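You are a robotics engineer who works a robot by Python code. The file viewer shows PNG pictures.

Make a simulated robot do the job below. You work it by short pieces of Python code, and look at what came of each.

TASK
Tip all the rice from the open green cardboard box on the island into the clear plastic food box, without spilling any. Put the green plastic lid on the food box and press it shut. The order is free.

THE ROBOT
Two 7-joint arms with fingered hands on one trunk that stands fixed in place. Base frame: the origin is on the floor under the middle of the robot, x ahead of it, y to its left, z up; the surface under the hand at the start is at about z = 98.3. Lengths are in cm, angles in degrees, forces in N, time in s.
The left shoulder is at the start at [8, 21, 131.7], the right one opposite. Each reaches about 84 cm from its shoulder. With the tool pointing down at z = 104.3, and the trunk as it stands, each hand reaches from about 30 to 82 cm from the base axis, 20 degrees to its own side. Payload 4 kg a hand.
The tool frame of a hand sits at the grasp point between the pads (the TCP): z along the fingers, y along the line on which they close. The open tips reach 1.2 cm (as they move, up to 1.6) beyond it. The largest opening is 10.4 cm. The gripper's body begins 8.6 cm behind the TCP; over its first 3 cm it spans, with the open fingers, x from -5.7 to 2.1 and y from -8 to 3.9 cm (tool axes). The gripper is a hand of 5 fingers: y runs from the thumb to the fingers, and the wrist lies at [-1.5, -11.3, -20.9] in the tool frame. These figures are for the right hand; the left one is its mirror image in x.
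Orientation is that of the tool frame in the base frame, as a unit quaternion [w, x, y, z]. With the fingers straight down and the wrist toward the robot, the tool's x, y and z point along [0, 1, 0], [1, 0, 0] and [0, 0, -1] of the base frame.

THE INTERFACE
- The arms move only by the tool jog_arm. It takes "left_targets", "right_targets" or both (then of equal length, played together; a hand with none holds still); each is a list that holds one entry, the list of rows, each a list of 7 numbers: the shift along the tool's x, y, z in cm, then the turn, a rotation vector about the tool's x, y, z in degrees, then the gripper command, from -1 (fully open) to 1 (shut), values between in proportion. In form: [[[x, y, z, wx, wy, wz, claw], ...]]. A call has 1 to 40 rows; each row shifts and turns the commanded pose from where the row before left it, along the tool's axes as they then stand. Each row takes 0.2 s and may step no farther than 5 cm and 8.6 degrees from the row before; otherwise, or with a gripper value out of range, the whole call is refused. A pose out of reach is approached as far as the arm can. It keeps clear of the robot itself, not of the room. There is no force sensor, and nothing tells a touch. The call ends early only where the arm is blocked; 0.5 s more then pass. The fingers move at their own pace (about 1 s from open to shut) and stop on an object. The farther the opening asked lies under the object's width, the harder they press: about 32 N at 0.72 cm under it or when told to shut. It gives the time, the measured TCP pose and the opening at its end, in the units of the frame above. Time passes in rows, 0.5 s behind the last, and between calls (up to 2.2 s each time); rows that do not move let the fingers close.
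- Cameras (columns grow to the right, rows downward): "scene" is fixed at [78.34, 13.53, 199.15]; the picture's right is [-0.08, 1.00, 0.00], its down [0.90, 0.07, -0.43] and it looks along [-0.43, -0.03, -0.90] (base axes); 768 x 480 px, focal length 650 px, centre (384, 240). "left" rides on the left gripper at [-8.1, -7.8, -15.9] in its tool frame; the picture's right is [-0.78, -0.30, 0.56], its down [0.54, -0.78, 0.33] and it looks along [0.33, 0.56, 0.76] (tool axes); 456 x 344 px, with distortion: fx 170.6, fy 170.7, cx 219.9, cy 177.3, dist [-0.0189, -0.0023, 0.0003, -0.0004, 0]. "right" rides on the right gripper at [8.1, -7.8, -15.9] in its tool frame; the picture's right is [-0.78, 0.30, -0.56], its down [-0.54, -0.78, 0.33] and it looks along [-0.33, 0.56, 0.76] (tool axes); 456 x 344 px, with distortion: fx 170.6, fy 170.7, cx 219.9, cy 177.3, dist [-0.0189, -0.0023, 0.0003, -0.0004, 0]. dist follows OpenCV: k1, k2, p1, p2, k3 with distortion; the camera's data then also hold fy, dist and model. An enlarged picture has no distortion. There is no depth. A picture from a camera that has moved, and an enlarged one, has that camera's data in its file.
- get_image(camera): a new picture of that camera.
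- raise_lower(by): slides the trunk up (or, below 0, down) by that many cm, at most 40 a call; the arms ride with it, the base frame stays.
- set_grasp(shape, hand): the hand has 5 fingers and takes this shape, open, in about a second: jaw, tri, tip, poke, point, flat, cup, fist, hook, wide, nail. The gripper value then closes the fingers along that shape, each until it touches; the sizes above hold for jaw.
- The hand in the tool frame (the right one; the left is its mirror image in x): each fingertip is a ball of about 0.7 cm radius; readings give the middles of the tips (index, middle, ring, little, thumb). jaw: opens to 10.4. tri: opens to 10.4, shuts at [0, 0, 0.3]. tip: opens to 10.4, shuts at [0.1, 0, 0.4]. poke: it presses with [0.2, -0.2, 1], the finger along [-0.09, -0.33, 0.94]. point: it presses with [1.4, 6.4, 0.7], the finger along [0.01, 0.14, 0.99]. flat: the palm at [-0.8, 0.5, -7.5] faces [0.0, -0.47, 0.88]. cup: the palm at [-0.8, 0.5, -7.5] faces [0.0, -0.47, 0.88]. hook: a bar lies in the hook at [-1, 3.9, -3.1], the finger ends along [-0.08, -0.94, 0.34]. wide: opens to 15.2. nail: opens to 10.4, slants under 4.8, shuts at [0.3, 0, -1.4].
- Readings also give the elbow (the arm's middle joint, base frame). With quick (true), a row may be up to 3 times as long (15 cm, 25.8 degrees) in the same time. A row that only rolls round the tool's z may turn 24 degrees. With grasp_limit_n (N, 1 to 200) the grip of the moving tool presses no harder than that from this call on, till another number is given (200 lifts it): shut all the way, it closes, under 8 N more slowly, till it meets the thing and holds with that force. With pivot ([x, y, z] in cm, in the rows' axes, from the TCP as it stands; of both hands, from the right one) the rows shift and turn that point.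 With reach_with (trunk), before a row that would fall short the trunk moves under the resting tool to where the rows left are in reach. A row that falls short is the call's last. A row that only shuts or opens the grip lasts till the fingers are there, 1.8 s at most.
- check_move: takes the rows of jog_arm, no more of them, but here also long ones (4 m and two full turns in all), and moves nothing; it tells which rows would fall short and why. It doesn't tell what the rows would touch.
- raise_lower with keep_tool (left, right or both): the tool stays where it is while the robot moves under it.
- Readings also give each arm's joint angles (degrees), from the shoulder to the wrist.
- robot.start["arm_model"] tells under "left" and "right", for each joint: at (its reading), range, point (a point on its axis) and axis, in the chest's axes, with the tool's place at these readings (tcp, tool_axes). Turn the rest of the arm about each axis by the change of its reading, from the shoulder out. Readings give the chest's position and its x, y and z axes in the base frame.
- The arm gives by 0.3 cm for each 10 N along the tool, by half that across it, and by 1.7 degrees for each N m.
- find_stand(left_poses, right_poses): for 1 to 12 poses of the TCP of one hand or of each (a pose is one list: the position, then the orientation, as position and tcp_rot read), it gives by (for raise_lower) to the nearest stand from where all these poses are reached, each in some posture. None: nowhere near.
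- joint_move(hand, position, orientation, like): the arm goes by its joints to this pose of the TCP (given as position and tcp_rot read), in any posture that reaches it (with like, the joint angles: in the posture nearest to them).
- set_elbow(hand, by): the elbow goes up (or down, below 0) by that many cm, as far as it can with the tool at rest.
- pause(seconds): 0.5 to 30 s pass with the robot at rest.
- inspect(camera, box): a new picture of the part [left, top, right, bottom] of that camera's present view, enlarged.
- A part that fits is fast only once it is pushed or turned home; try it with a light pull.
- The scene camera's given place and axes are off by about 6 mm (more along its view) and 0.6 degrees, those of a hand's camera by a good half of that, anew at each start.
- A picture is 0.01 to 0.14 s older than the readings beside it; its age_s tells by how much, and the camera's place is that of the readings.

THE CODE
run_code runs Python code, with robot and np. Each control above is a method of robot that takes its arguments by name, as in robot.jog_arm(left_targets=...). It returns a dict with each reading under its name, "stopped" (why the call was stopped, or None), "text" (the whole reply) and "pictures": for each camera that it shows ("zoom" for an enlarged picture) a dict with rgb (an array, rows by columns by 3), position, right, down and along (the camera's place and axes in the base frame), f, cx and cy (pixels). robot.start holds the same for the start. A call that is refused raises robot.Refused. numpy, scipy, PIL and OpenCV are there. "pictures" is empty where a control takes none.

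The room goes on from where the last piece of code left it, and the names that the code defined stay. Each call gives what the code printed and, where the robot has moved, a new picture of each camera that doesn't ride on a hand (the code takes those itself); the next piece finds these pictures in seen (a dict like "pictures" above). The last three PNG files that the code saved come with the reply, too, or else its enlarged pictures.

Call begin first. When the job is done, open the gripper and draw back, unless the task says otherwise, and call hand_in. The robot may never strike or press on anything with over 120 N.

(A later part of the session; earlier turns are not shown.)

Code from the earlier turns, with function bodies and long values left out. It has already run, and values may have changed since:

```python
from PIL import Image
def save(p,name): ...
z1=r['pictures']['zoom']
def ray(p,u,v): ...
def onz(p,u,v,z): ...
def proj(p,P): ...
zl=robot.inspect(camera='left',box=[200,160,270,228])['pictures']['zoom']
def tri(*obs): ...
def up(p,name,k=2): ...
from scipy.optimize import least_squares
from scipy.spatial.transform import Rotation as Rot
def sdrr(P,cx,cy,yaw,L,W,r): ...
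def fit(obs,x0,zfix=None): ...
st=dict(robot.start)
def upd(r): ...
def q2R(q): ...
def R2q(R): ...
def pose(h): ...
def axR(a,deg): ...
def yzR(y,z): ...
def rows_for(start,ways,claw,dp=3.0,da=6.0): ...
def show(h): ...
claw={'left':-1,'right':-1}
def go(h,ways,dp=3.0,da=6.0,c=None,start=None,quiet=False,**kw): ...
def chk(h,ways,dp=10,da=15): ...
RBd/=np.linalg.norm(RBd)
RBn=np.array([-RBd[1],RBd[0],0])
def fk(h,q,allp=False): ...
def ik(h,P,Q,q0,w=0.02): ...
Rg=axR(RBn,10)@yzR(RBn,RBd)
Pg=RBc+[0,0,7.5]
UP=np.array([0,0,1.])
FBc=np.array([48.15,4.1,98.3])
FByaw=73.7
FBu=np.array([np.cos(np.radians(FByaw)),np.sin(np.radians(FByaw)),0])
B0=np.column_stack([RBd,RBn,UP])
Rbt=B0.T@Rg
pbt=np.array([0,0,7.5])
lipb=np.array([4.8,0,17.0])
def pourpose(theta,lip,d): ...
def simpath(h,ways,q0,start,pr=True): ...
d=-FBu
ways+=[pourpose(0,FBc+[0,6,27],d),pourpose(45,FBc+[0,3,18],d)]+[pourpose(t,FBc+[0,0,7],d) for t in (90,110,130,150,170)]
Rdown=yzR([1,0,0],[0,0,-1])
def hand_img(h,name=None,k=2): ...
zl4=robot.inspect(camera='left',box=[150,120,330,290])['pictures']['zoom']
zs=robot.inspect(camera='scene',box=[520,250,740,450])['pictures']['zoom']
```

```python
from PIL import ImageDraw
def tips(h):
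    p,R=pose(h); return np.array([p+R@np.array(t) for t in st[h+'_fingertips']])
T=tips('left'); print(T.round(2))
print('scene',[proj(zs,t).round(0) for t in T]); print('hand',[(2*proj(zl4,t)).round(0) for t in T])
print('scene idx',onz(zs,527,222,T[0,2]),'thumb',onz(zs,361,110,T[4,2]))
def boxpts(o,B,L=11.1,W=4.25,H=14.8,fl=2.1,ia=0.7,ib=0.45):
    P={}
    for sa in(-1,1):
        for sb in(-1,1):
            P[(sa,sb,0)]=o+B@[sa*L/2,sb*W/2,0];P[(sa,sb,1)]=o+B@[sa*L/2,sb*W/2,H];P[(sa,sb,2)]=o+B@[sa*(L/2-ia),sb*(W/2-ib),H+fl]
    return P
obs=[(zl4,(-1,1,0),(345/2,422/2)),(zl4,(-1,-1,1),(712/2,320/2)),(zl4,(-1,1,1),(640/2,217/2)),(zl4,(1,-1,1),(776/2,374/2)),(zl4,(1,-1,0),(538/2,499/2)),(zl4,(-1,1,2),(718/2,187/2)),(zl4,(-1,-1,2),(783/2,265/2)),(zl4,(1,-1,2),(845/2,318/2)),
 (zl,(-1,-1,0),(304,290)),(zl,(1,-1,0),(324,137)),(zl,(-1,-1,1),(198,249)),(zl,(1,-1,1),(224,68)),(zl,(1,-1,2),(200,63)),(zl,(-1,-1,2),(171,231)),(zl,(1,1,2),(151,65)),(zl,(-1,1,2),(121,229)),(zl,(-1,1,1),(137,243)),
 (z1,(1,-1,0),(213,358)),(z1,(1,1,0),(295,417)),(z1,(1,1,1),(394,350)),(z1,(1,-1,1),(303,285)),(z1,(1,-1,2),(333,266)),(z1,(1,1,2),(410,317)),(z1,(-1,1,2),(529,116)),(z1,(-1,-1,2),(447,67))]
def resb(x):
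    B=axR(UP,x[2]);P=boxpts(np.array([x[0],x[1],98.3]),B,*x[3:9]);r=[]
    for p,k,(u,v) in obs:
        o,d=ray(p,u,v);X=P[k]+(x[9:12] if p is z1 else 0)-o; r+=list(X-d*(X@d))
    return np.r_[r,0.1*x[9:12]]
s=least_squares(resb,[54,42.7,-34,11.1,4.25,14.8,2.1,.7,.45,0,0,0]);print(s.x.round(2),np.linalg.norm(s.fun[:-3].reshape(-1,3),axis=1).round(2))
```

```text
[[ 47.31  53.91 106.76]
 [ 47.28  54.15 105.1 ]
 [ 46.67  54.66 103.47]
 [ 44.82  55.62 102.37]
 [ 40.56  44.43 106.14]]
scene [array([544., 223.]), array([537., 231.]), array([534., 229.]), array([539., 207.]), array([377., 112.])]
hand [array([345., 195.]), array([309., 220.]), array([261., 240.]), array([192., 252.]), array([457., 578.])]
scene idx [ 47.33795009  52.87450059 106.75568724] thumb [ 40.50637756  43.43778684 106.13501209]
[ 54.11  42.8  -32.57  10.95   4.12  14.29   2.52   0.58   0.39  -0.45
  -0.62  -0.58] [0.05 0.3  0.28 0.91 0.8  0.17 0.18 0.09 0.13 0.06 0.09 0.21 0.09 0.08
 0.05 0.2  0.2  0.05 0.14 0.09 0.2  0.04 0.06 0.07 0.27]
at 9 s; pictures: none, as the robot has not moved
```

```python
def ontoolx(p,u,v,h,x=0,off=np.zeros(3)):
    P,R=pose(h);o,d=ray(p,u,v);o=R.T@(o+off-P);d=R.T@d
    return (o+d*(x-o[0])/d[0]).round(2)
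for nm,uv in [('base',(492,22)),('mid',(432,58)),('ip',(388,90)),('tip',(361,110)),('bulge_in',(478,52)),('bulge_out',(455,18)),('mid_in',(441,73)),('palm',(505,98)),('idx base',(553,92)),('pip',(543,154)),('dip',(535,194))]:
    print(nm,ontoolx(zs,*uv,'left',0,np.array([0,1.0,0])))
def grip(h,c,n=1,**kw):
    claw[h]=c
    r=upd(robot.jog_arm(**{h+'_targets':[[[0,0,0,0,0,0,float(c)]]*n]},**kw)); print(h,'open',st[h+'_opening'],st[h+'_fingertips'],r['stopped']); return r
grip('left',0.19)
zs2=robot.inspect(camera='scene',box=[570,220,720,370])['pictures']['zoom']; save(zs2,'b.png')
print([ (k,proj(zs2,pose('left')[0]+pose('left')[1]@np.array(k)-[0,1,0]).round(0)) for k in [(0,0,0),(0,-2.1,0),(0,2.1,0),(0,-2.1,-5),(0,2.1,-5)]])
im=Image.fromarray(zs2['rgb']);dr=ImageDraw.Draw(im)
P,R=pose('left')
for zz in range(0,-9,-1):
    for yy in(-2.1,2.1):
        u,v=proj(zs2,P+R@np.array([0,yy,zz])-[0,1,0]);dr.ellipse([u-2,v-2,u+2,v+2],fill='red')
im.save('b.png')
```

```text
base [ 0.   -2.46 -9.64]
mid [ 0.  -4.2 -5.4]
ip [ 0.   -5.27 -1.99]
tip [ 0.   -5.91  0.11]
bulge_in [ 0.   -2.13 -7.41]
bulge_out [ 0.   -4.45 -8.52]
mid_in [ 0.   -3.23 -4.88]
palm [ 0.    0.75 -5.8 ]
idx base [ 0.    2.89 -7.86]
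pip [-0.    4.42 -4.07]
dip [ 0.    5.32 -1.61]
left open 4.21 [[-0.59, 2.83, 0.38], [1.04, 2.82, 0.32], [2.69, 2.89, 0.03], [4.2, 2.98, -1.22], [0.04, -2.76, 0.31]] None
[((0, 0, 0), array([345., 314.])), ((0, -2.1, 0), array([306., 288.])), ((0, 2.1, 0), array([385., 341.])), ((0, -2.1, -5), array([363., 205.])), ((0, 2.1, -5), array([443., 256.]))]
at 11 s; pictures: scene, b.png
```

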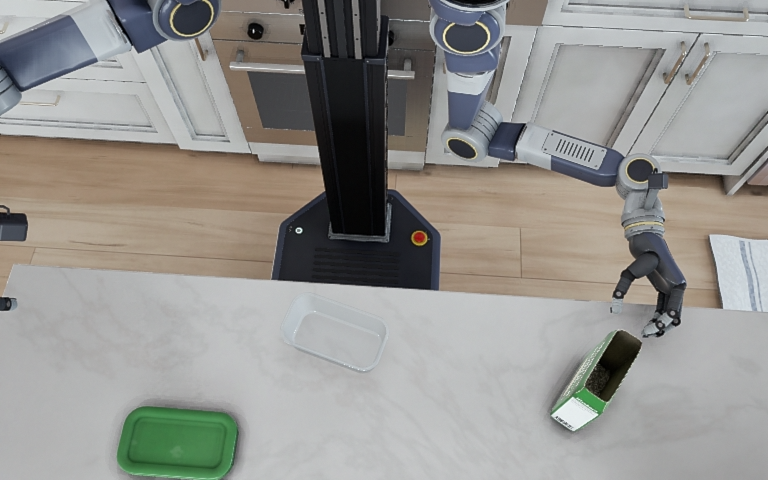

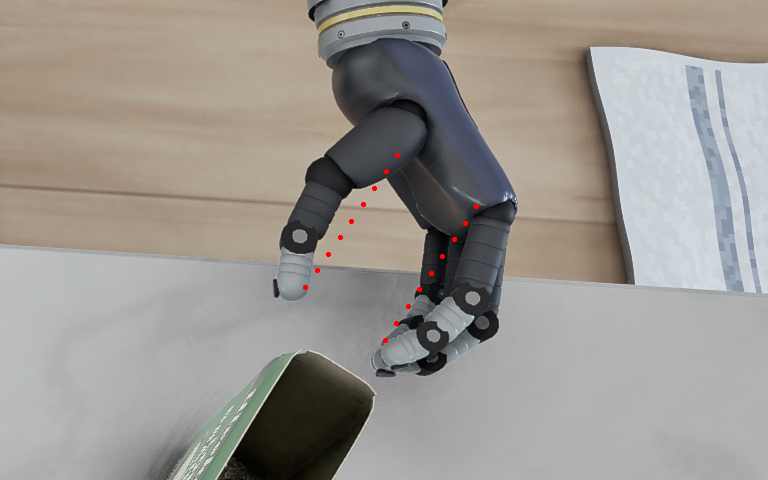

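```python
grip('left',-1)
RBc=np.array([54.15,42.95,98.3]); RByaw=-33.2
B0=axR(UP,RByaw);RBd,RBn=B0[:,0],B0[:,1]
Rg=axR(RBn,8)@yzR(RBn,RBd)
Pg=RBc-1.0*RBd+[0,0,7.0]
go('left',[(Pg-8*RBd,Rg),(Pg,Rg)],dp=1.5)
zl5=robot.inspect(camera='left',box=[150,100,400,300])['pictures']['zoom']; up(zl5,'a.png')
zs=robot.inspect(camera='scene',box=[520,280,700,450])['pictures']['zoom']; save(zs,'b.png')
```

```text
left open 9.52 [[-0.63, 5.74, 0.35], [1.04, 5.9, 0.39], [2.81, 5.97, 0.09], [4.36, 5.79, -1.85], [-0.07, -5.88, 0.16]] None
left t 18.9 p [ 53.31  43.62 105.12] y [ 0.542  0.84  -0.002] z [ 0.831 -0.537 -0.142] open 9.52 
  q [73.4, 10.2, -28.7, 86.5, 79.0, -41.9, 10.8] elbow [8.03, 24.53, 102.02]
at 20 s; pictures: scene, a.png, b.png
```

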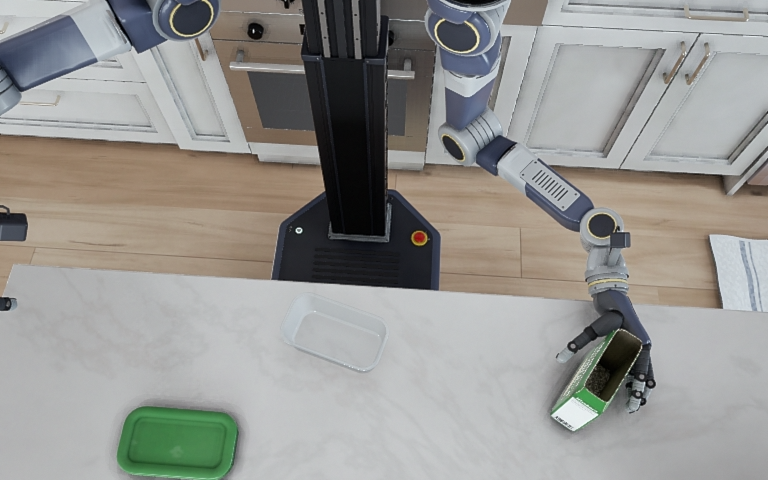

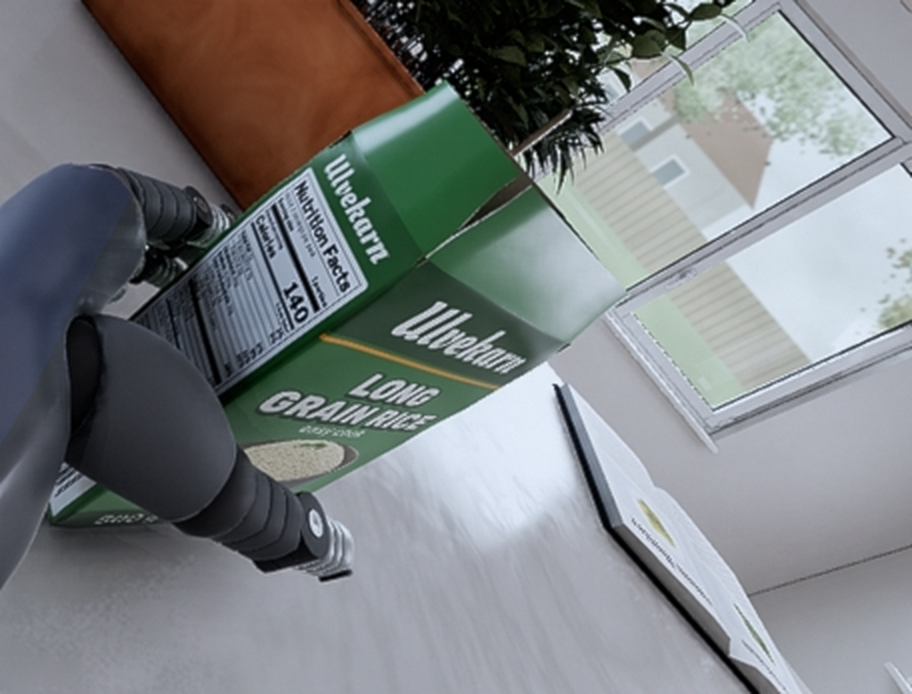

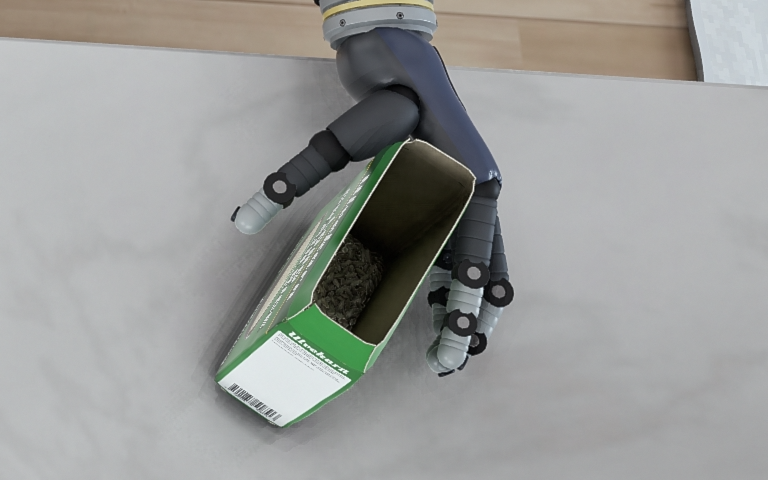

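```python
T=tips('left')
a=onz(zs,452,353,T[0,2]);b=onz(zs,249,219,T[4,2]);print(T[0]-a,T[4]-b)
off=(T[0]-a+T[4]-b)/2
c1=onz(zs,216,378,98.3)+off;c2=onz(zs,281,428,98.3)+off
P,R=pose('left');print(R.T@(c1-P),R.T@(c2-P))
for uv,z in [((313,303),115.2),((377,346),115.2),((476,177),115.2),((410,139),115.2)]: print(R.T@(onz(zs,*uv,z)+off-P))
```

```text
[0.16240572 0.65849172 0.        ] [-0.06432173  0.82264012  0.        ]
[ 5.85823312 -2.43178316  7.22755837] [5.82589946 1.69061139 7.38987459]
[-10.80485053  -2.12065368   4.36504967]
[-10.80549025   1.16151218   4.31931023]
[-9.40819547  1.03517433 -5.41788662]
[-9.43242729 -2.34196545 -5.1973402 ]
at 20 s; pictures: none, as the robot has not moved
```

```python
upd(robot.jog_arm(left_targets=[[[0,-0.35,0,0,0,0,-1]]]))
grip('left',-0.1,grasp_limit_n=20)
grip('left',0.15,grasp_limit_n=20)
grip('left',1,3,grasp_limit_n=20)
show('left')
zl5=robot.inspect(camera='left',box=[150,100,400,300])['pictures']['zoom']; up(zl5,'a.png')
zs=robot.inspect(camera='scene',box=[520,280,700,450])['pictures']['zoom']; save(zs,'b.png')
```

```text
left open 5.67 [[-0.6, 3.63, 0.37], [1.13, 3.45, 0.34], [2.69, 3.56, 0.05], [4.32, 3.78, -1.18], [0.02, -3.58, 0.25]] None
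left open 4.24 [[-0.55, 2.97, 0.48], [1.09, 2.91, 0.39], [2.83, 2.94, 0.02], [4.25, 2.91, -1.18], [-0.04, -2.89, 0.11]] None
left open 3.9 [[-0.59, 2.79, 0.38], [1.11, 2.85, 0.46], [2.81, 2.79, 0.04], [4.37, 2.86, -1.21], [-0.04, -2.89, 0.11]] None
left t 27.0 p [ 53.1   43.35 105.34] y [ 0.54   0.842 -0.001] z [ 0.833 -0.535 -0.139] open 3.9 
  q [73.5, 9.6, -28.7, 87.2, 78.6, -41.9, 10.9] elbow [7.91, 24.36, 101.67]
at 27 s; pictures: scene, a.png, b.png
```

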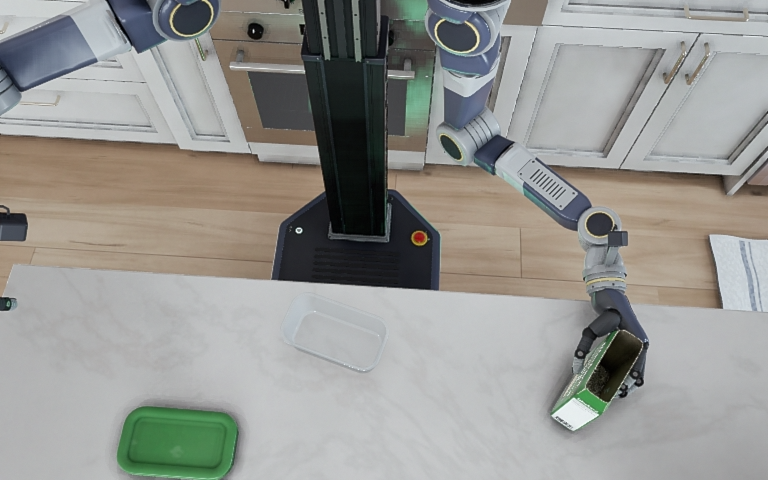

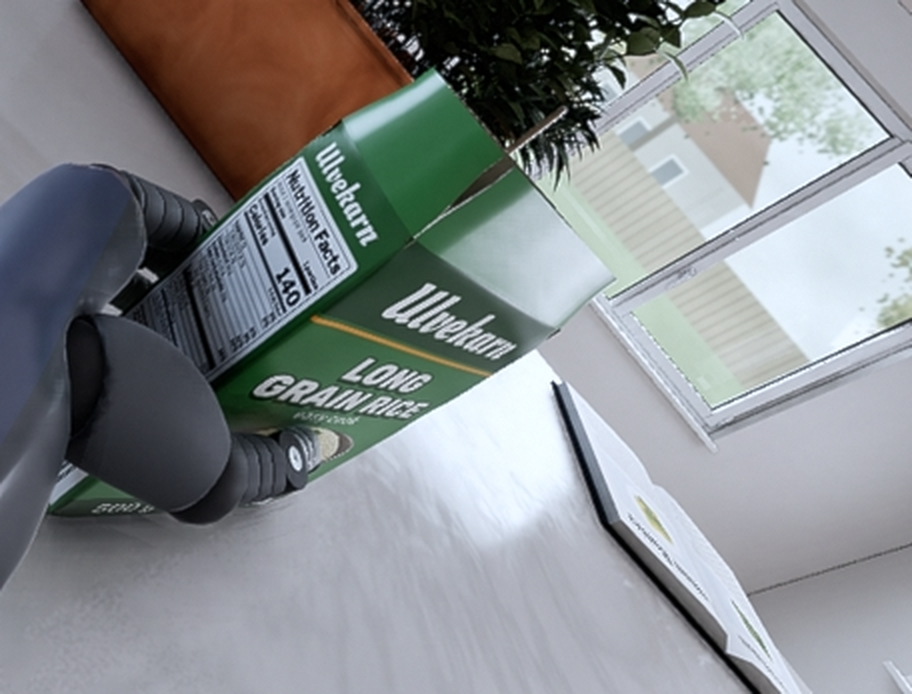

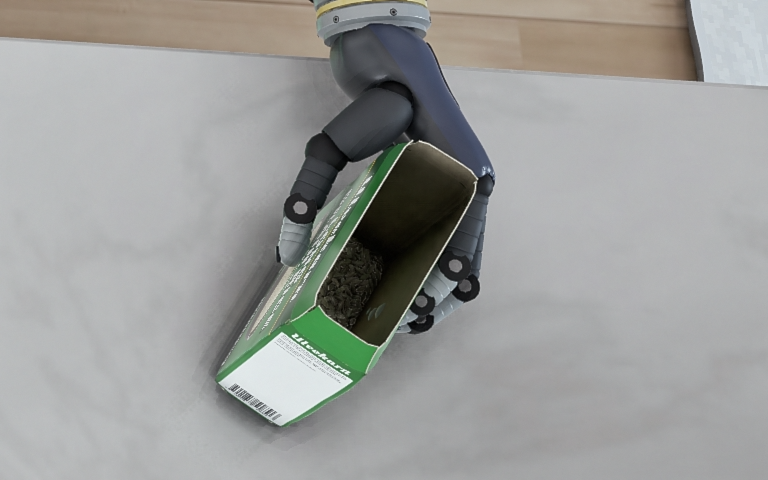

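```python
Pg0,Rg0=pose('left')
zref=zl5
go('left',[(Pg0+[0,0,3],Rg0)],dp=0.7,quiet=True)
go('left',[(Pg0+[0,0,11],Rg0)],dp=1.5)
zl6=robot.inspect(camera='left',box=[150,100,400,300])['pictures']['zoom']
im=Image.fromarray(((zl6['rgb'].astype(int)+zref['rgb'])//2).astype(np.uint8)).resize((912,694),Image.LANCZOS); im.save('a.png')
```

```text
left t 30.2 p [ 53.15  43.15 116.31] y [ 0.542  0.84  -0.003] z [ 0.831 -0.537 -0.145] open 3.88 
  q [73.7, 17.8, -30.2, 101.6, 61.4, -48.0, 40.5] elbow [9.2, 28.25, 102.54]
at 30 s; pictures: scene, a.png
```

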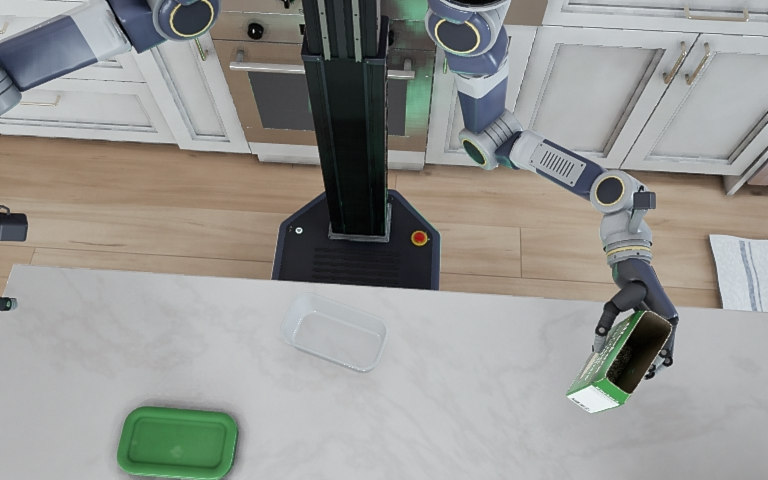

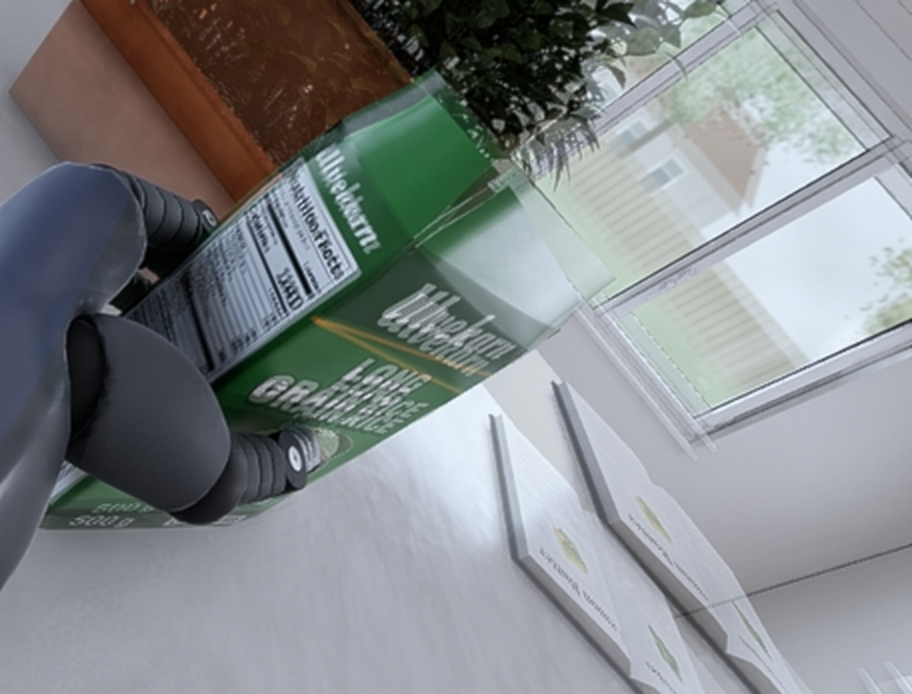

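```python
upd(robot.pause(seconds=2))
zl7=robot.inspect(camera='left',box=[150,100,400,300])['pictures']['zoom']
up(zl7,'a.png')
im=Image.fromarray(((zl6['rgb'].astype(int)+zl7['rgb'])//2).astype(np.uint8)).resize((912,694),Image.LANCZOS); im.save('c.png')
zs=robot.inspect(camera='scene',box=[540,260,720,430])['pictures']['zoom']; save(zs,'b.png')
print(st['left_fingertips'])
```

```text
[[-0.59, 2.79, 0.38], [1.23, 2.81, 0.43], [2.69, 2.71, 0.1], [4.25, 2.69, -1.18], [-0.04, -2.89, 0.11]]
at 32 s; pictures: scene, a.png, c.png, b.png
```

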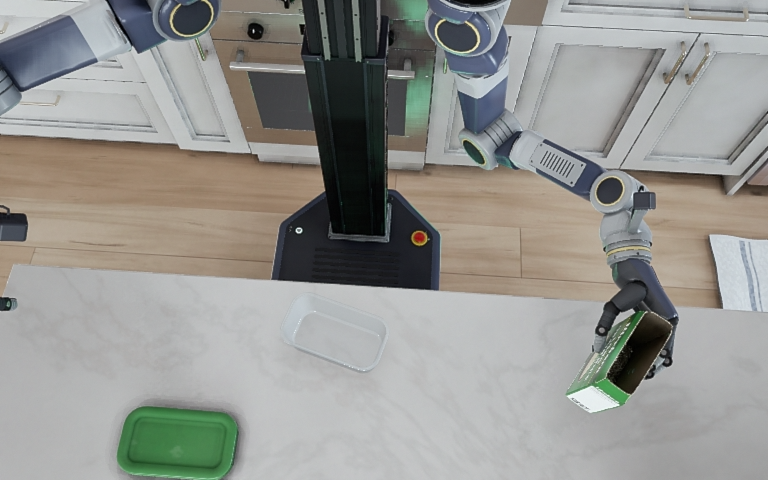

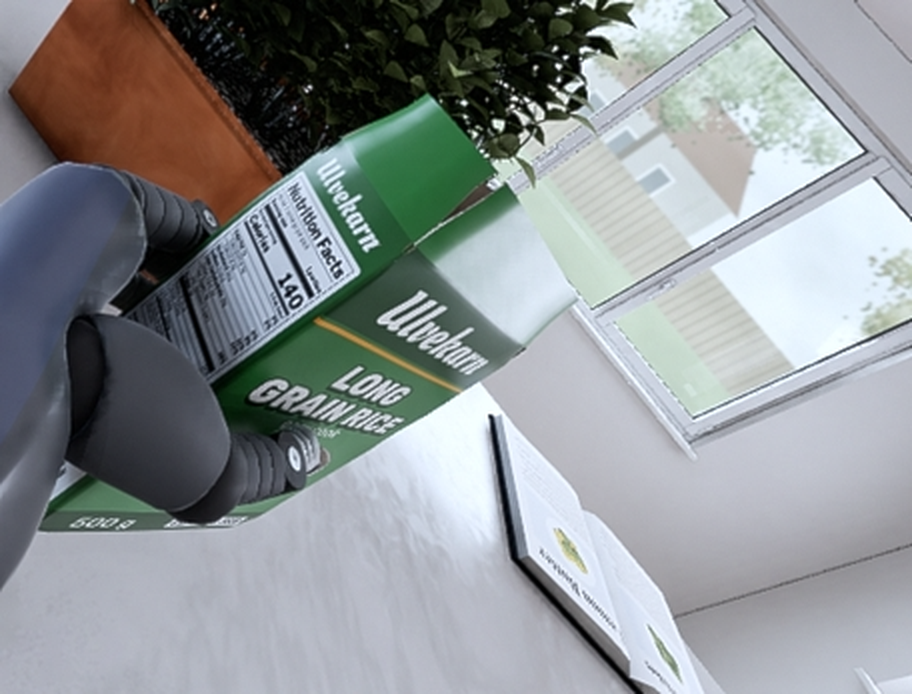

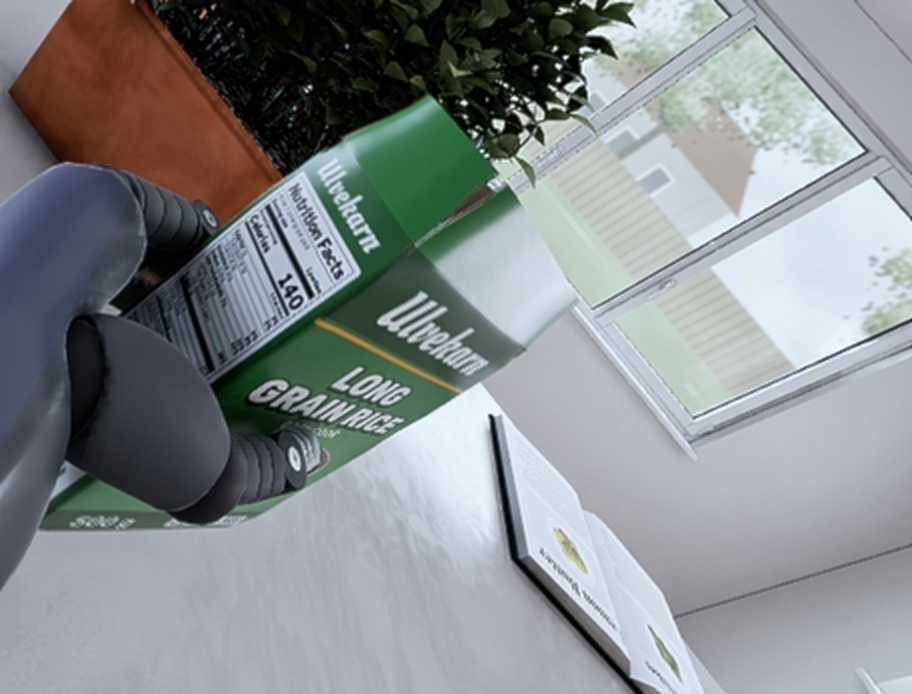

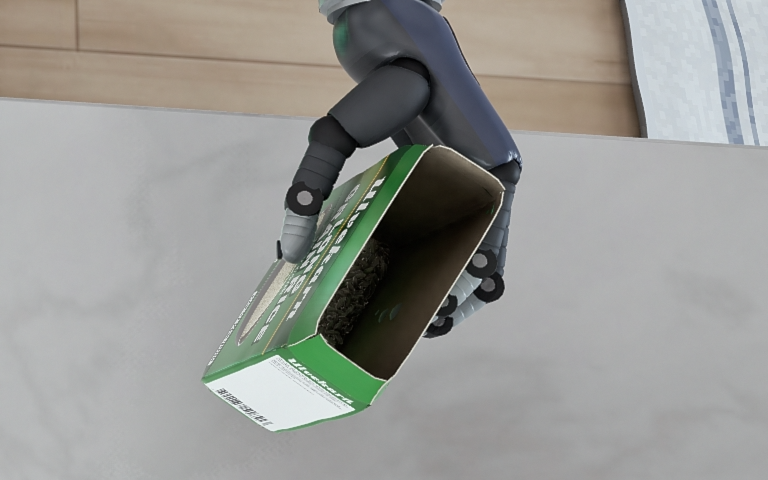

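```python
def toolcam(p,P,R):
    q=dict(p); q['position']=R.T@(np.array(p['position'])-P)
    for k in('right','down','along'): q[k]=R.T@np.array(p[k])
    return q
BP=boxpts(np.zeros(3),np.eye(3),11.0,4.15,14.4,2.45,0.55,0.3)
def fitbox(cam,pts,o0,B0_):
    def res(x):
        B=B0_@Rot.from_rotvec(x[3:]).as_matrix()
        return np.concatenate([proj(cam,o0+x[:3]+B@BP[k])-np.array(uv)/2 for k,uv in pts.items()])
    s=least_squares(res,np.zeros(6)); return o0+s.x[:3],B0_@Rot.from_rotvec(s.x[3:]).as_matrix(),np.degrees(s.x[3:]).round(1),s.fun.round(1)
o0=Rg0.T@(RBc-Pg0);Bt0=Rg0.T@B0
c0=toolcam(zref,Pg0,Rg0)
A=fitbox(c0,{(-1,1,1):(343,119),(-1,-1,1):(415,238),(1,-1,1):(551,332),(1,-1,2):(614,279),(-1,-1,2):(516,166),(-1,1,2):(433,69),(-1,-1,0):(50,514)},o0,Bt0)
Bb=fitbox(c0,{(-1,1,1):(345,137),(-1,-1,1):(414,245),(1,-1,1):(523,347),(1,-1,2):(578,296),(-1,-1,2):(507,184),(-1,1,2):(428,94),(-1,-1,0):(42,530),(1,-1,0):(240,526)},o0,Bt0)
print(o0);print(A);print(Bb)
```

```text
[6.81770123 0.23900982 2.07024739]
(array([6.71503273, 0.16543181, 2.44643558]), array([[-0.1165236 ,  0.02228125, -0.99293796],
       [ 0.00368787,  0.99975114,  0.02200135],
       [ 0.99318108, -0.00109815, -0.11657677]]), array([-1.3,  1.3,  0.7]), array([-1.4,  0.4,  0.6,  0.5,  1.5, -0.3, -1.6,  1.1,  0.2, -0.6,  0.3,
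       -0.6,  0.3, -0.4]))
(array([ 7.55628088, -0.28329297,  2.13010489]), array([[-0.02032624,  0.07729508, -0.99680104],
       [-0.00319922,  0.99699689,  0.0773755 ],
       [ 0.99978828,  0.00476174, -0.02001792]]), array([-4.5,  6.8,  0.6]), array([-1.9,  1.2,  2.3,  0.5,  0.4,  0.1, -1.6,  1.7,  0.3, -1.8, -0.4,
        0.5, -2.1, -0.6,  3.3, -1.6]))
at 32 s; pictures: none, as the robot has not moved
```

```python
import cv2
def hz(): return robot.inspect(camera='left',box=[150,100,400,300])['pictures']['zoom']
def blend(a,b,name):
    im=Image.fromarray(((a['rgb'].astype(int)+b['rgb'])//2).astype(np.uint8)).resize((912,694),Image.LANCZOS); im.save(name)
grip('left',1,3,grasp_limit_n=32)
z8=hz(); blend(zl7,z8,'a.png')
P,R=pose('left')
go('left',[(P,axR(RBn,30)@R)],da=3)
print(st['left_fingertips'])
z9=hz(); blend(z8,z9,'b.png')
```

```text
left open 3.3 [[-0.58, 2.69, 0.37], [1.12, 2.67, 0.55], [2.68, 2.43, 0.04], [4.27, 2.5, -1.22], [-0.1, -2.71, 0.34]] None
left t 35.5 p [ 53.19  43.4  116.43] y [ 0.544  0.839 -0.   ] z [ 0.66  -0.428 -0.618] open 3.23 
  q [70.4, 36.2, -35.2, 105.8, 37.0, -73.2, 57.1] elbow [12.58, 36.95, 106.4]
[[-0.58, 2.69, 0.37], [1.12, 2.67, 0.55], [2.68, 2.43, 0.04], [4.16, 2.36, -1.23], [-0.06, -2.6, 0.24]]
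at 36 s; pictures: scene, a.png, b.png
```

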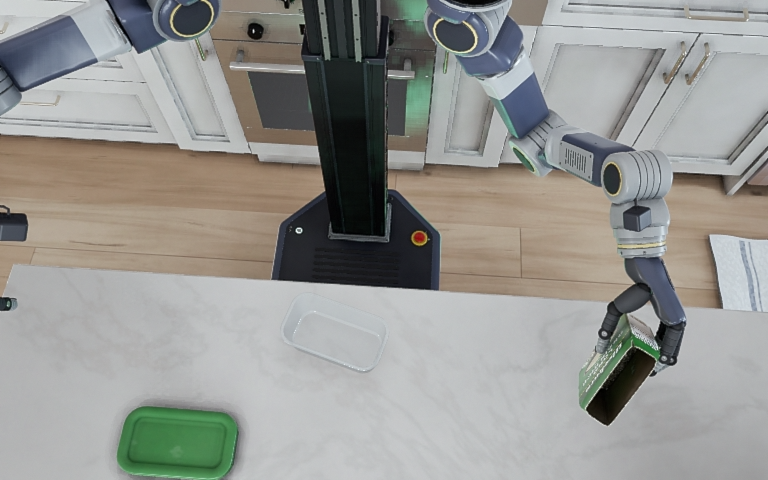

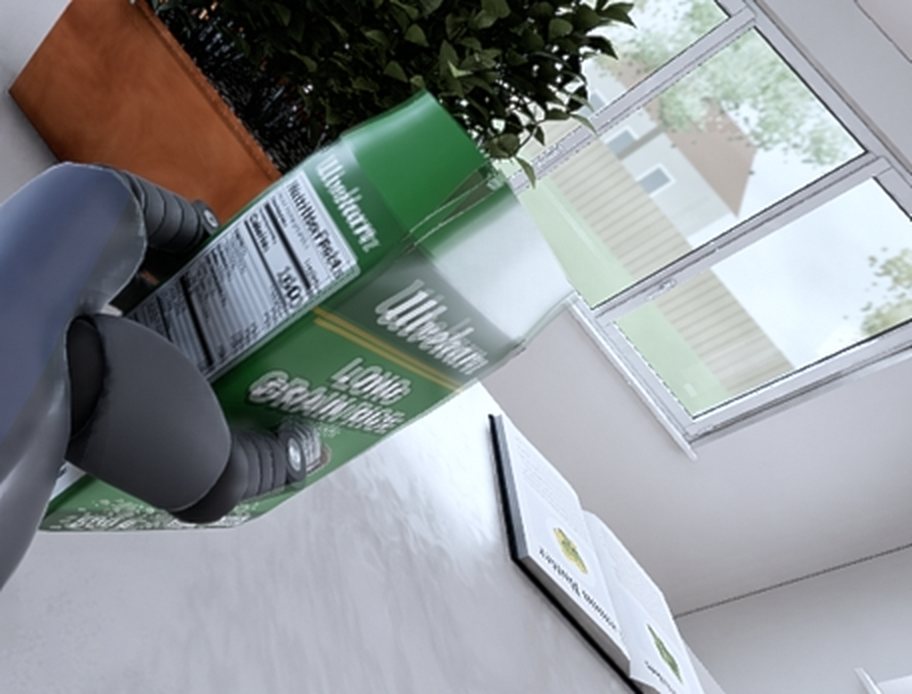

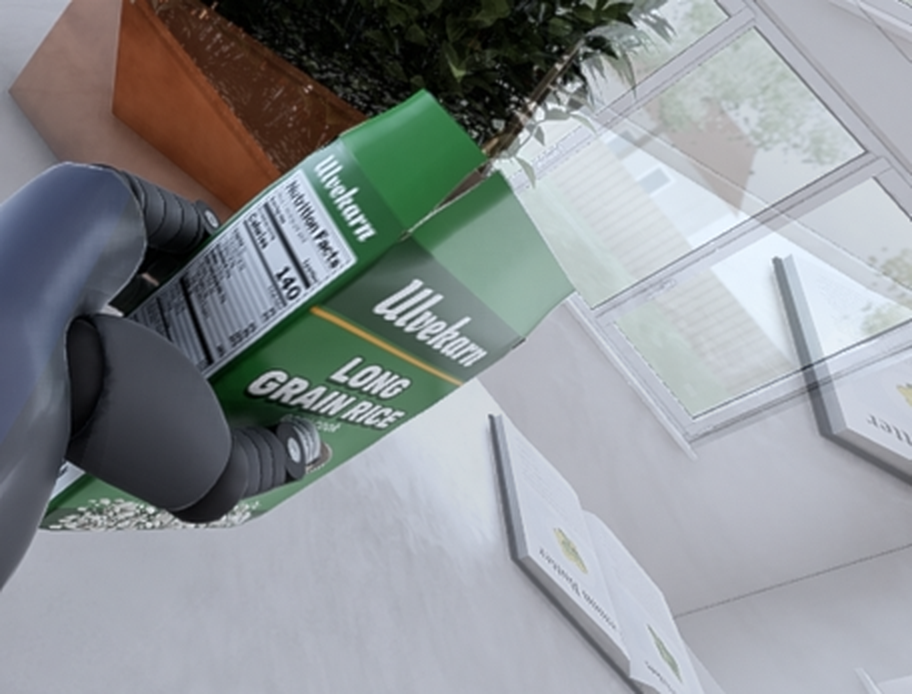

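```python
za=robot.inspect(camera='left',box=[140,170,300,290])['pictures']['zoom']; up(za,'a.png')
zs=robot.inspect(camera='scene',box=[540,290,720,440])['pictures']['zoom']; save(zs,'b.png')
up(z9,'c.png')
```

```text
at 36 s; pictures: a.png, b.png, c.png
```

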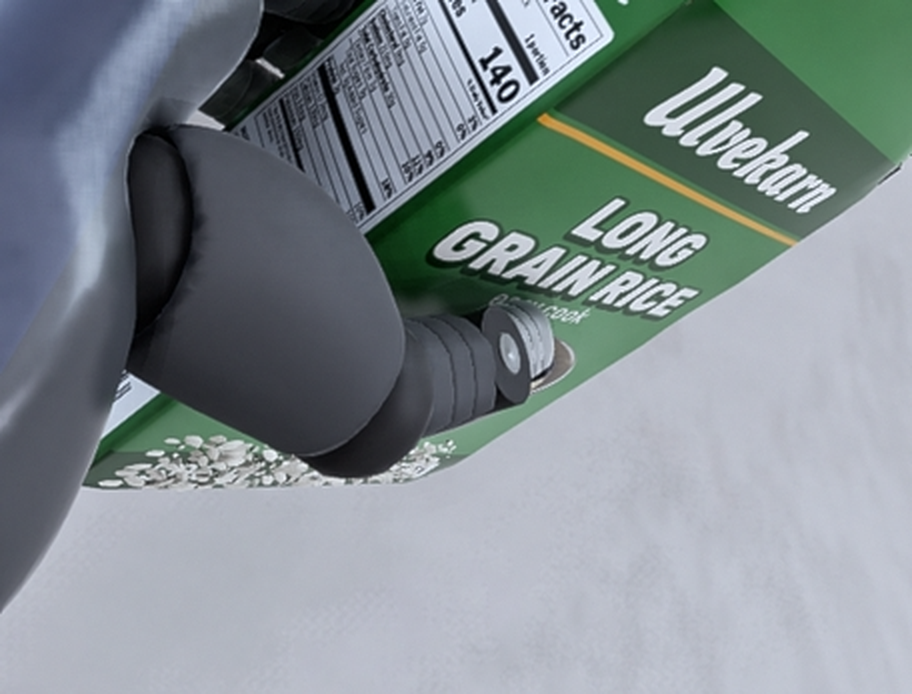

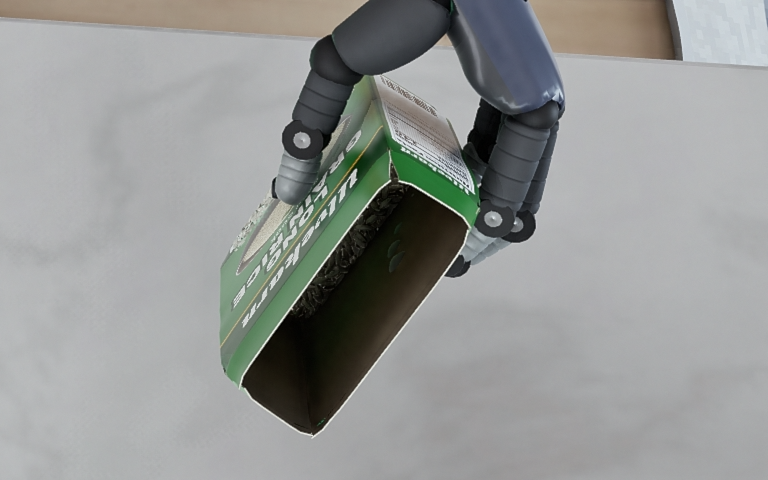

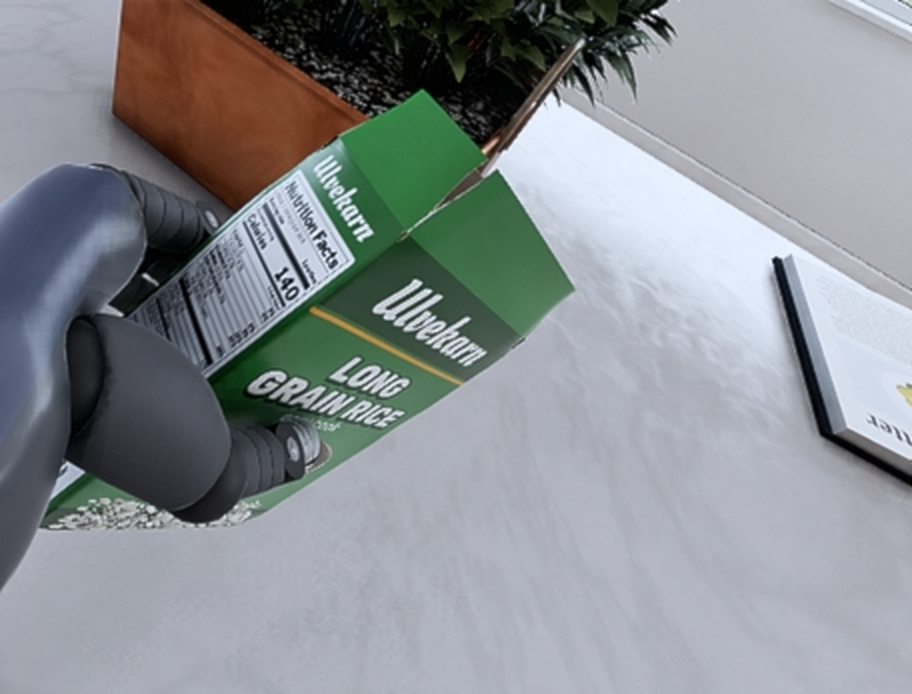

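```python
grip('left',1,4,grasp_limit_n=24)
upd(robot.pause(seconds=2)); print(st['left_opening'])
z10=hz(); blend(z9,z10,'a.png'); up(z10,'b.png')
```

```text
left open 3.31 [[-0.58, 2.69, 0.37], [1.11, 2.63, 0.45], [2.68, 2.43, 0.04], [4.27, 2.35, -1.22], [-0.04, -2.7, 0.24]] None
3.35
at 39 s; pictures: scene, a.png, b.png
```

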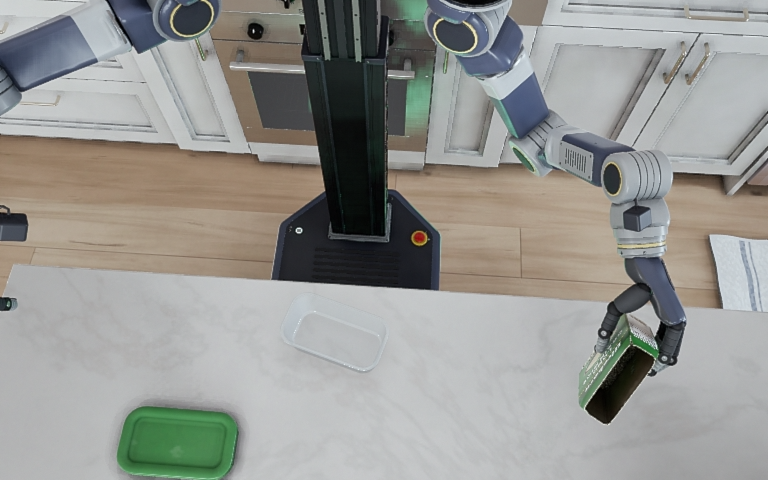

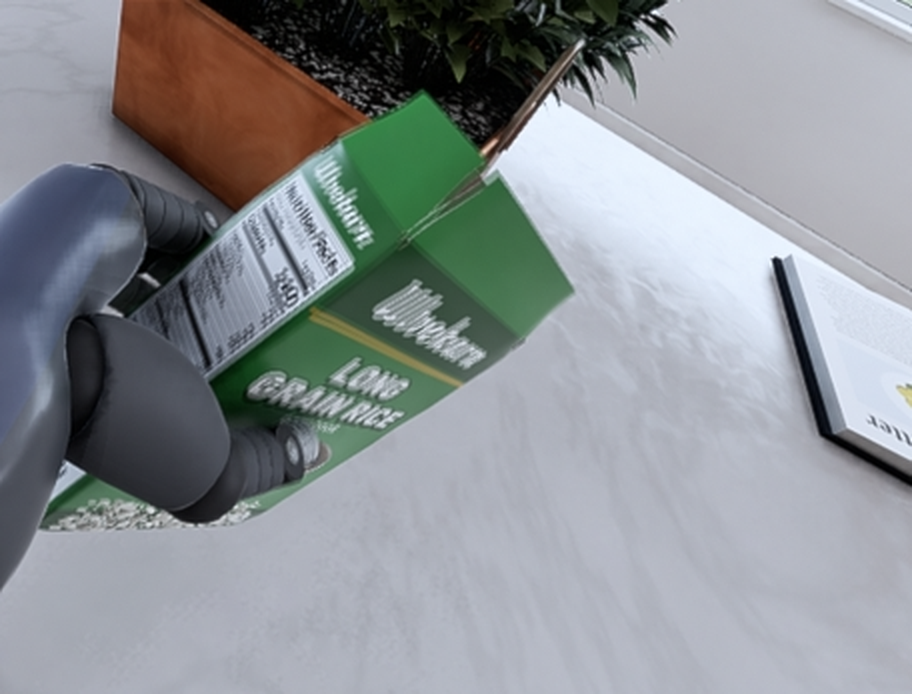

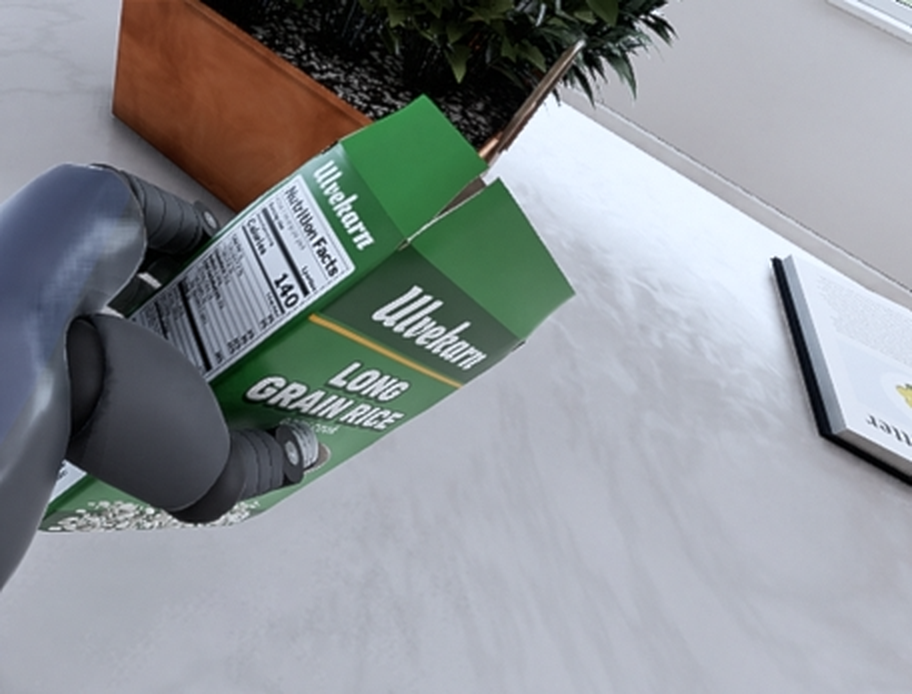

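```python
A=fitbox(c0,{(-1,1,1):(341,139),(-1,-1,1):(408,243),(1,-1,1):(520,341),(1,-1,2):(575,293),(-1,-1,2):(499,179),(-1,1,2):(423,96),(-1,-1,0):(42,530),(1,-1,0):(240,525)},o0,Bt0)
print(A)
ot,Bt=A[0],A[1]   # box in tool
lipb=np.array([4.9,0,16.85])
def boxnow():
    P,R=pose('left'); return P+R@ot,R@Bt
def pourpose(theta,lip,d):
    n=np.cross(UP,d); B=axR(n,theta)@np.column_stack([d,n,UP])
    o=np.array(lip)-B@lipb
    R=B@Bt.T; return o-R@ot,R
def drawbox(p,name,k=1,off=np.zeros(3)):
    o,B=boxnow(); im=Image.fromarray(p['rgb']); im=im.resize((im.width*k,im.height*k),Image.LANCZOS); dr=ImageDraw.Draw(im)
    for kk,v in BP.items():
        u,w=k*proj(p,o+B@v+off); dr.ellipse([u-2,w-2,u+2,w+2],fill='red')
    im.save(name)
zs=robot.inspect(camera='scene',box=[540,290,720,440])['pictures']['zoom']; drawbox(zs,'a.png',1,np.array([0,-0.8,0]))
FBc=np.array([48.15,4.3,98.3]); d=-FBu
c_save=list(st['chest position'])
for dz in (0,8,14):
    st['chest position']=[c_save[0],c_save[1],c_save[2]+dz]; print('dz',dz)
    P,R=pose('left')
    ways=[pourpose(40,FBc+[0,4,20],d)]+[pourpose(t,FBc+[0,0,7],d) for t in (90,110,130,150,170)]
    simpath('left',ways,st['left_joint angles'],(P+[0,0,dz],R))
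st['chest position']=c_save
```

```text
(array([ 7.62523284, -0.24772932,  2.23899588]), array([[-0.02430163,  0.08623985, -0.99597797],
       [-0.00206506,  0.99626574,  0.08631516],
       [ 0.99970254,  0.00415435, -0.02403279]]), array([-5. ,  6.6,  0.7]), array([-2.4,  0.1,  2.6,  0.3,  0.3,  1.6, -2.2,  1.6,  0.8, -0.5, -1.1,
       -0.7, -1.4, -0.7,  3.6, -1.5]))
dz 0
[ 50.9  19.2 115.7] q [ 52.  48. -39.  85.  87. -88.   7.] err 0.0 elb [ 20.  38. 111.] wr [ 45.  39. 128.]
[ 50.3  13.2 112.3] q [ 40.  60. -60. 108.  46. -91.  24.] err 0.0 elb [ 26.  39. 116.] wr [ 40.  18. 133.]
[ 49.5  10.4 115. ] q [  26.   72.  -67.  108.   37. -105.   32.] err 0.0 elb [ 33.  35. 122.] wr [ 37.   8. 135.]
[ 48.5   6.9 116.5] q [  10.   84.  -81.  102.   35. -115.   39.] err 0.0 elb [ 37.  28. 128.] wr [ 34.  -1. 134.]
[ 47.3   3.  116.7] q [  -9.  101. -107.   91.   50. -115.   49.] err 0.0 elb [ 37.  18. 138.] wr [ 32. -10. 129.]
[ 46.3  -0.6 115.5] q [ -32.  102. -132.   76.   61. -115.   48.] err 0.0 elb [ 33.   7. 139.] wr [ 30. -17. 121.]
dz 8
[ 50.9  19.2 115.7] q [ 54.  40. -43.  81.  84. -84.  -4.] err 0.0 elb [ 18.  36. 116.] wr [ 45.  39. 128.]
[ 50.3  13.2 112.3] q [ 43.  44. -64. 106.  33. -84.  16.] err 0.0 elb [ 21.  36. 117.] wr [ 40.  18. 133.]
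[ 49.5  10.4 115. ] q [ 27.  53. -70. 108.  19. -99.  26.] err 0.0 elb [ 28.  33. 121.] wr [ 37.   8. 135.]
[ 48.5   6.9 116.5] q [  10.   61.  -78.  101.    9. -113.   30.] err 0.0 elb [ 33.  27. 125.] wr [ 34.  -1. 134.]
[ 47.3   3.  116.7] q [ -10.   86. -108.   88.   37. -115.   51.] err 0.0 elb [ 38.  18. 138.] wr [ 32. -10. 129.]
[ 46.3  -0.6 115.5] q [ -32.   88. -130.   68.   51. -115.   51.] err 0.0 elb [ 34.   6. 140.] wr [ 30. -17. 121.]
dz 14
[ 50.9  19.2 115.7] q [ 55.  35. -45.  76.  82. -80. -13.] err 0.0 elb [ 16.  35. 120.] wr [ 45.  39. 128.]
[ 50.3  13.2 112.3] q [ 45.  32. -66. 102.  25. -77.   8.] err 0.0 elb [ 17.  33. 120.] wr [ 40.  18. 133.]
[ 49.5  10.4 115. ] q [ 29.  39. -71. 105.   6. -91.  20.] err 0.0 elb [ 23.  32. 122.] wr [ 37.   8. 135.]
[ 48.5   6.9 116.5] q [  10.   47.  -76.   98.   -6. -106.   25.] err 0.0 elb [ 29.  27. 125.] wr [ 34.  -1. 134.]
[ 47.3   3.  116.7] q [  -9.   47.  -76.   82.  -18. -115.   21.] err 0.0 elb [ 30.  20. 125.] wr [ 32. -10. 129.]
[ 46.3  -0.6 115.5] q [ -29.   43.  -65.   60.  -37. -115.   14.] err 0.0 elb [ 26.  13. 123.] wr [ 30. -17. 121.]
at 39 s; pictures: a.png
```

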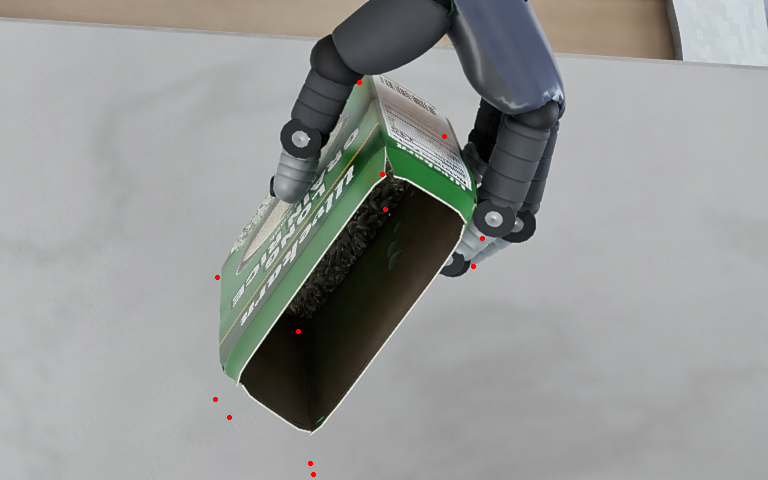

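```python
P,R=pose('left');T=tips('left')
print('thumb',proj(zs,T[4]),T[4]-onz(zs,292,187,T[4,2]))
def fitbox2(obs,o0,B0_):
    def res(x):
        B=B0_@Rot.from_rotvec(x[3:6]).as_matrix();r=[]
        for cam,pts,w in obs:
            for k,uv in pts.items():
                o,dd=ray(cam,*uv);X=o0+x[:3]+B@BP[k]-o; r+=list(w*(X-dd*(X@dd)))
        return np.array(r)
    s=least_squares(res,np.zeros(6)); return o0+s.x[:3],B0_@Rot.from_rotvec(s.x[3:]).as_matrix(),np.degrees(s.x[3:]).round(1),np.linalg.norm(s.fun.reshape(-1,3),axis=1).round(2)
SO=np.array([0,0.8,0])
def sc(p): q=dict(p);q['position']=np.array(p['position'])+SO; return q
hp={k:np.array(v)/2 for k,v in {(-1,1,1):(341,139),(-1,-1,1):(408,243),(1,-1,1):(520,341),(1,-1,2):(575,293),(-1,-1,2):(499,179),(-1,1,2):(423,96),(-1,-1,0):(42,530),(1,-1,0):(240,525)}.items()}
sp={(-1,-1,1):(385,148),(-1,1,1):(478,203),(-1,-1,2):(394,178),(-1,1,2):(468,224),(1,1,2):(313,434),(1,-1,2):(238,384),(1,-1,1):(221,368),(1,-1,0):(221,262)}
A=fitbox2([(c0,hp,1),(toolcam(sc(zs),P,R),sp,1)],o0,Bt0);print(A)
print(toolcam(z10,P,R)['position'],c0['position'],toolcam(z10,P,R)['along'],c0['along'])
```

```text
thumb [315.01817271 185.49565591] [-0.1377792   0.94296192  0.        ]
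(array([ 7.52081741, -0.48994085,  1.53768697]), array([[-0.04849458,  0.0636865 , -0.996791  ],
       [ 0.01409163,  0.99790946,  0.06307239],
       [ 0.99872404, -0.01098774, -0.04929065]]), array([-3.7,  5.2,  1.5]), array([0.37, 0.18, 0.3 , 0.23, 0.11, 0.28, 0.67, 0.13, 0.25, 0.21, 0.31,
       0.3 , 0.4 , 0.24, 0.21, 0.16]))
[ -8.21872425  -7.96168449 -15.87774391] [ -8.16532792  -7.89019189 -15.74691055] [0.33370137 0.5557671  0.76143508] [0.3338464  0.55447313 0.76226421]
at 39 s; pictures: none, as the robot has not moved
```

```python
ot,Bt=A[0],A[1]
r=upd(robot.raise_lower(by=12)); print(r['stopped'],st['chest position'])
Rw=axR(UP,85)@Rdown
go('right',[([66,-20,118],Rw)])
ways=[pourpose(40,FBc+[0,4,21],d)]+[pourpose(t,FBc+[0,0,7],d) for t in (90,110,130,150,170)]
chk('left',ways,10,15)
go('left',[pourpose(40,FBc+[0,4,23],d)],dp=2,da=3.5)
z11=hz(); blend(z10,z11,'a.png')
pr=hand_img('right','r.png')
```

```text
None [0.28, -0.14, 143.59]
right t 45.3 p [ 66.09 -19.97 118.04] y [0.088 0.996 0.004] z [ 0.002  0.004 -1.   ] open 10.34 
  q [14.9, 82.4, -54.4, 11.4, 91.0, -89.5, -91.2] elbow [36.28, -30.1, 138.22]
18 rows
every row is in reach
left fingertips at the last pose, as now bent (base frame): [[49.5, -0.3, 114.5], [49.7, -0.1, 116.2], [49.6, -0.3, 117.9], [49.3, -1.3, 119.6], [44.4, 1.1, 115.5]]
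left t 50.2 p [ 51.21  18.36 118.  ] y [ 0.944 -0.328  0.043] z [-0.214 -0.703 -0.679] open 3.35 
  q [54.5, 38.8, -46.5, 82.4, 81.8, -81.6, -3.3] elbow [17.01, 36.44, 119.67]
at 50 s; pictures: scene, a.png, r.png
```

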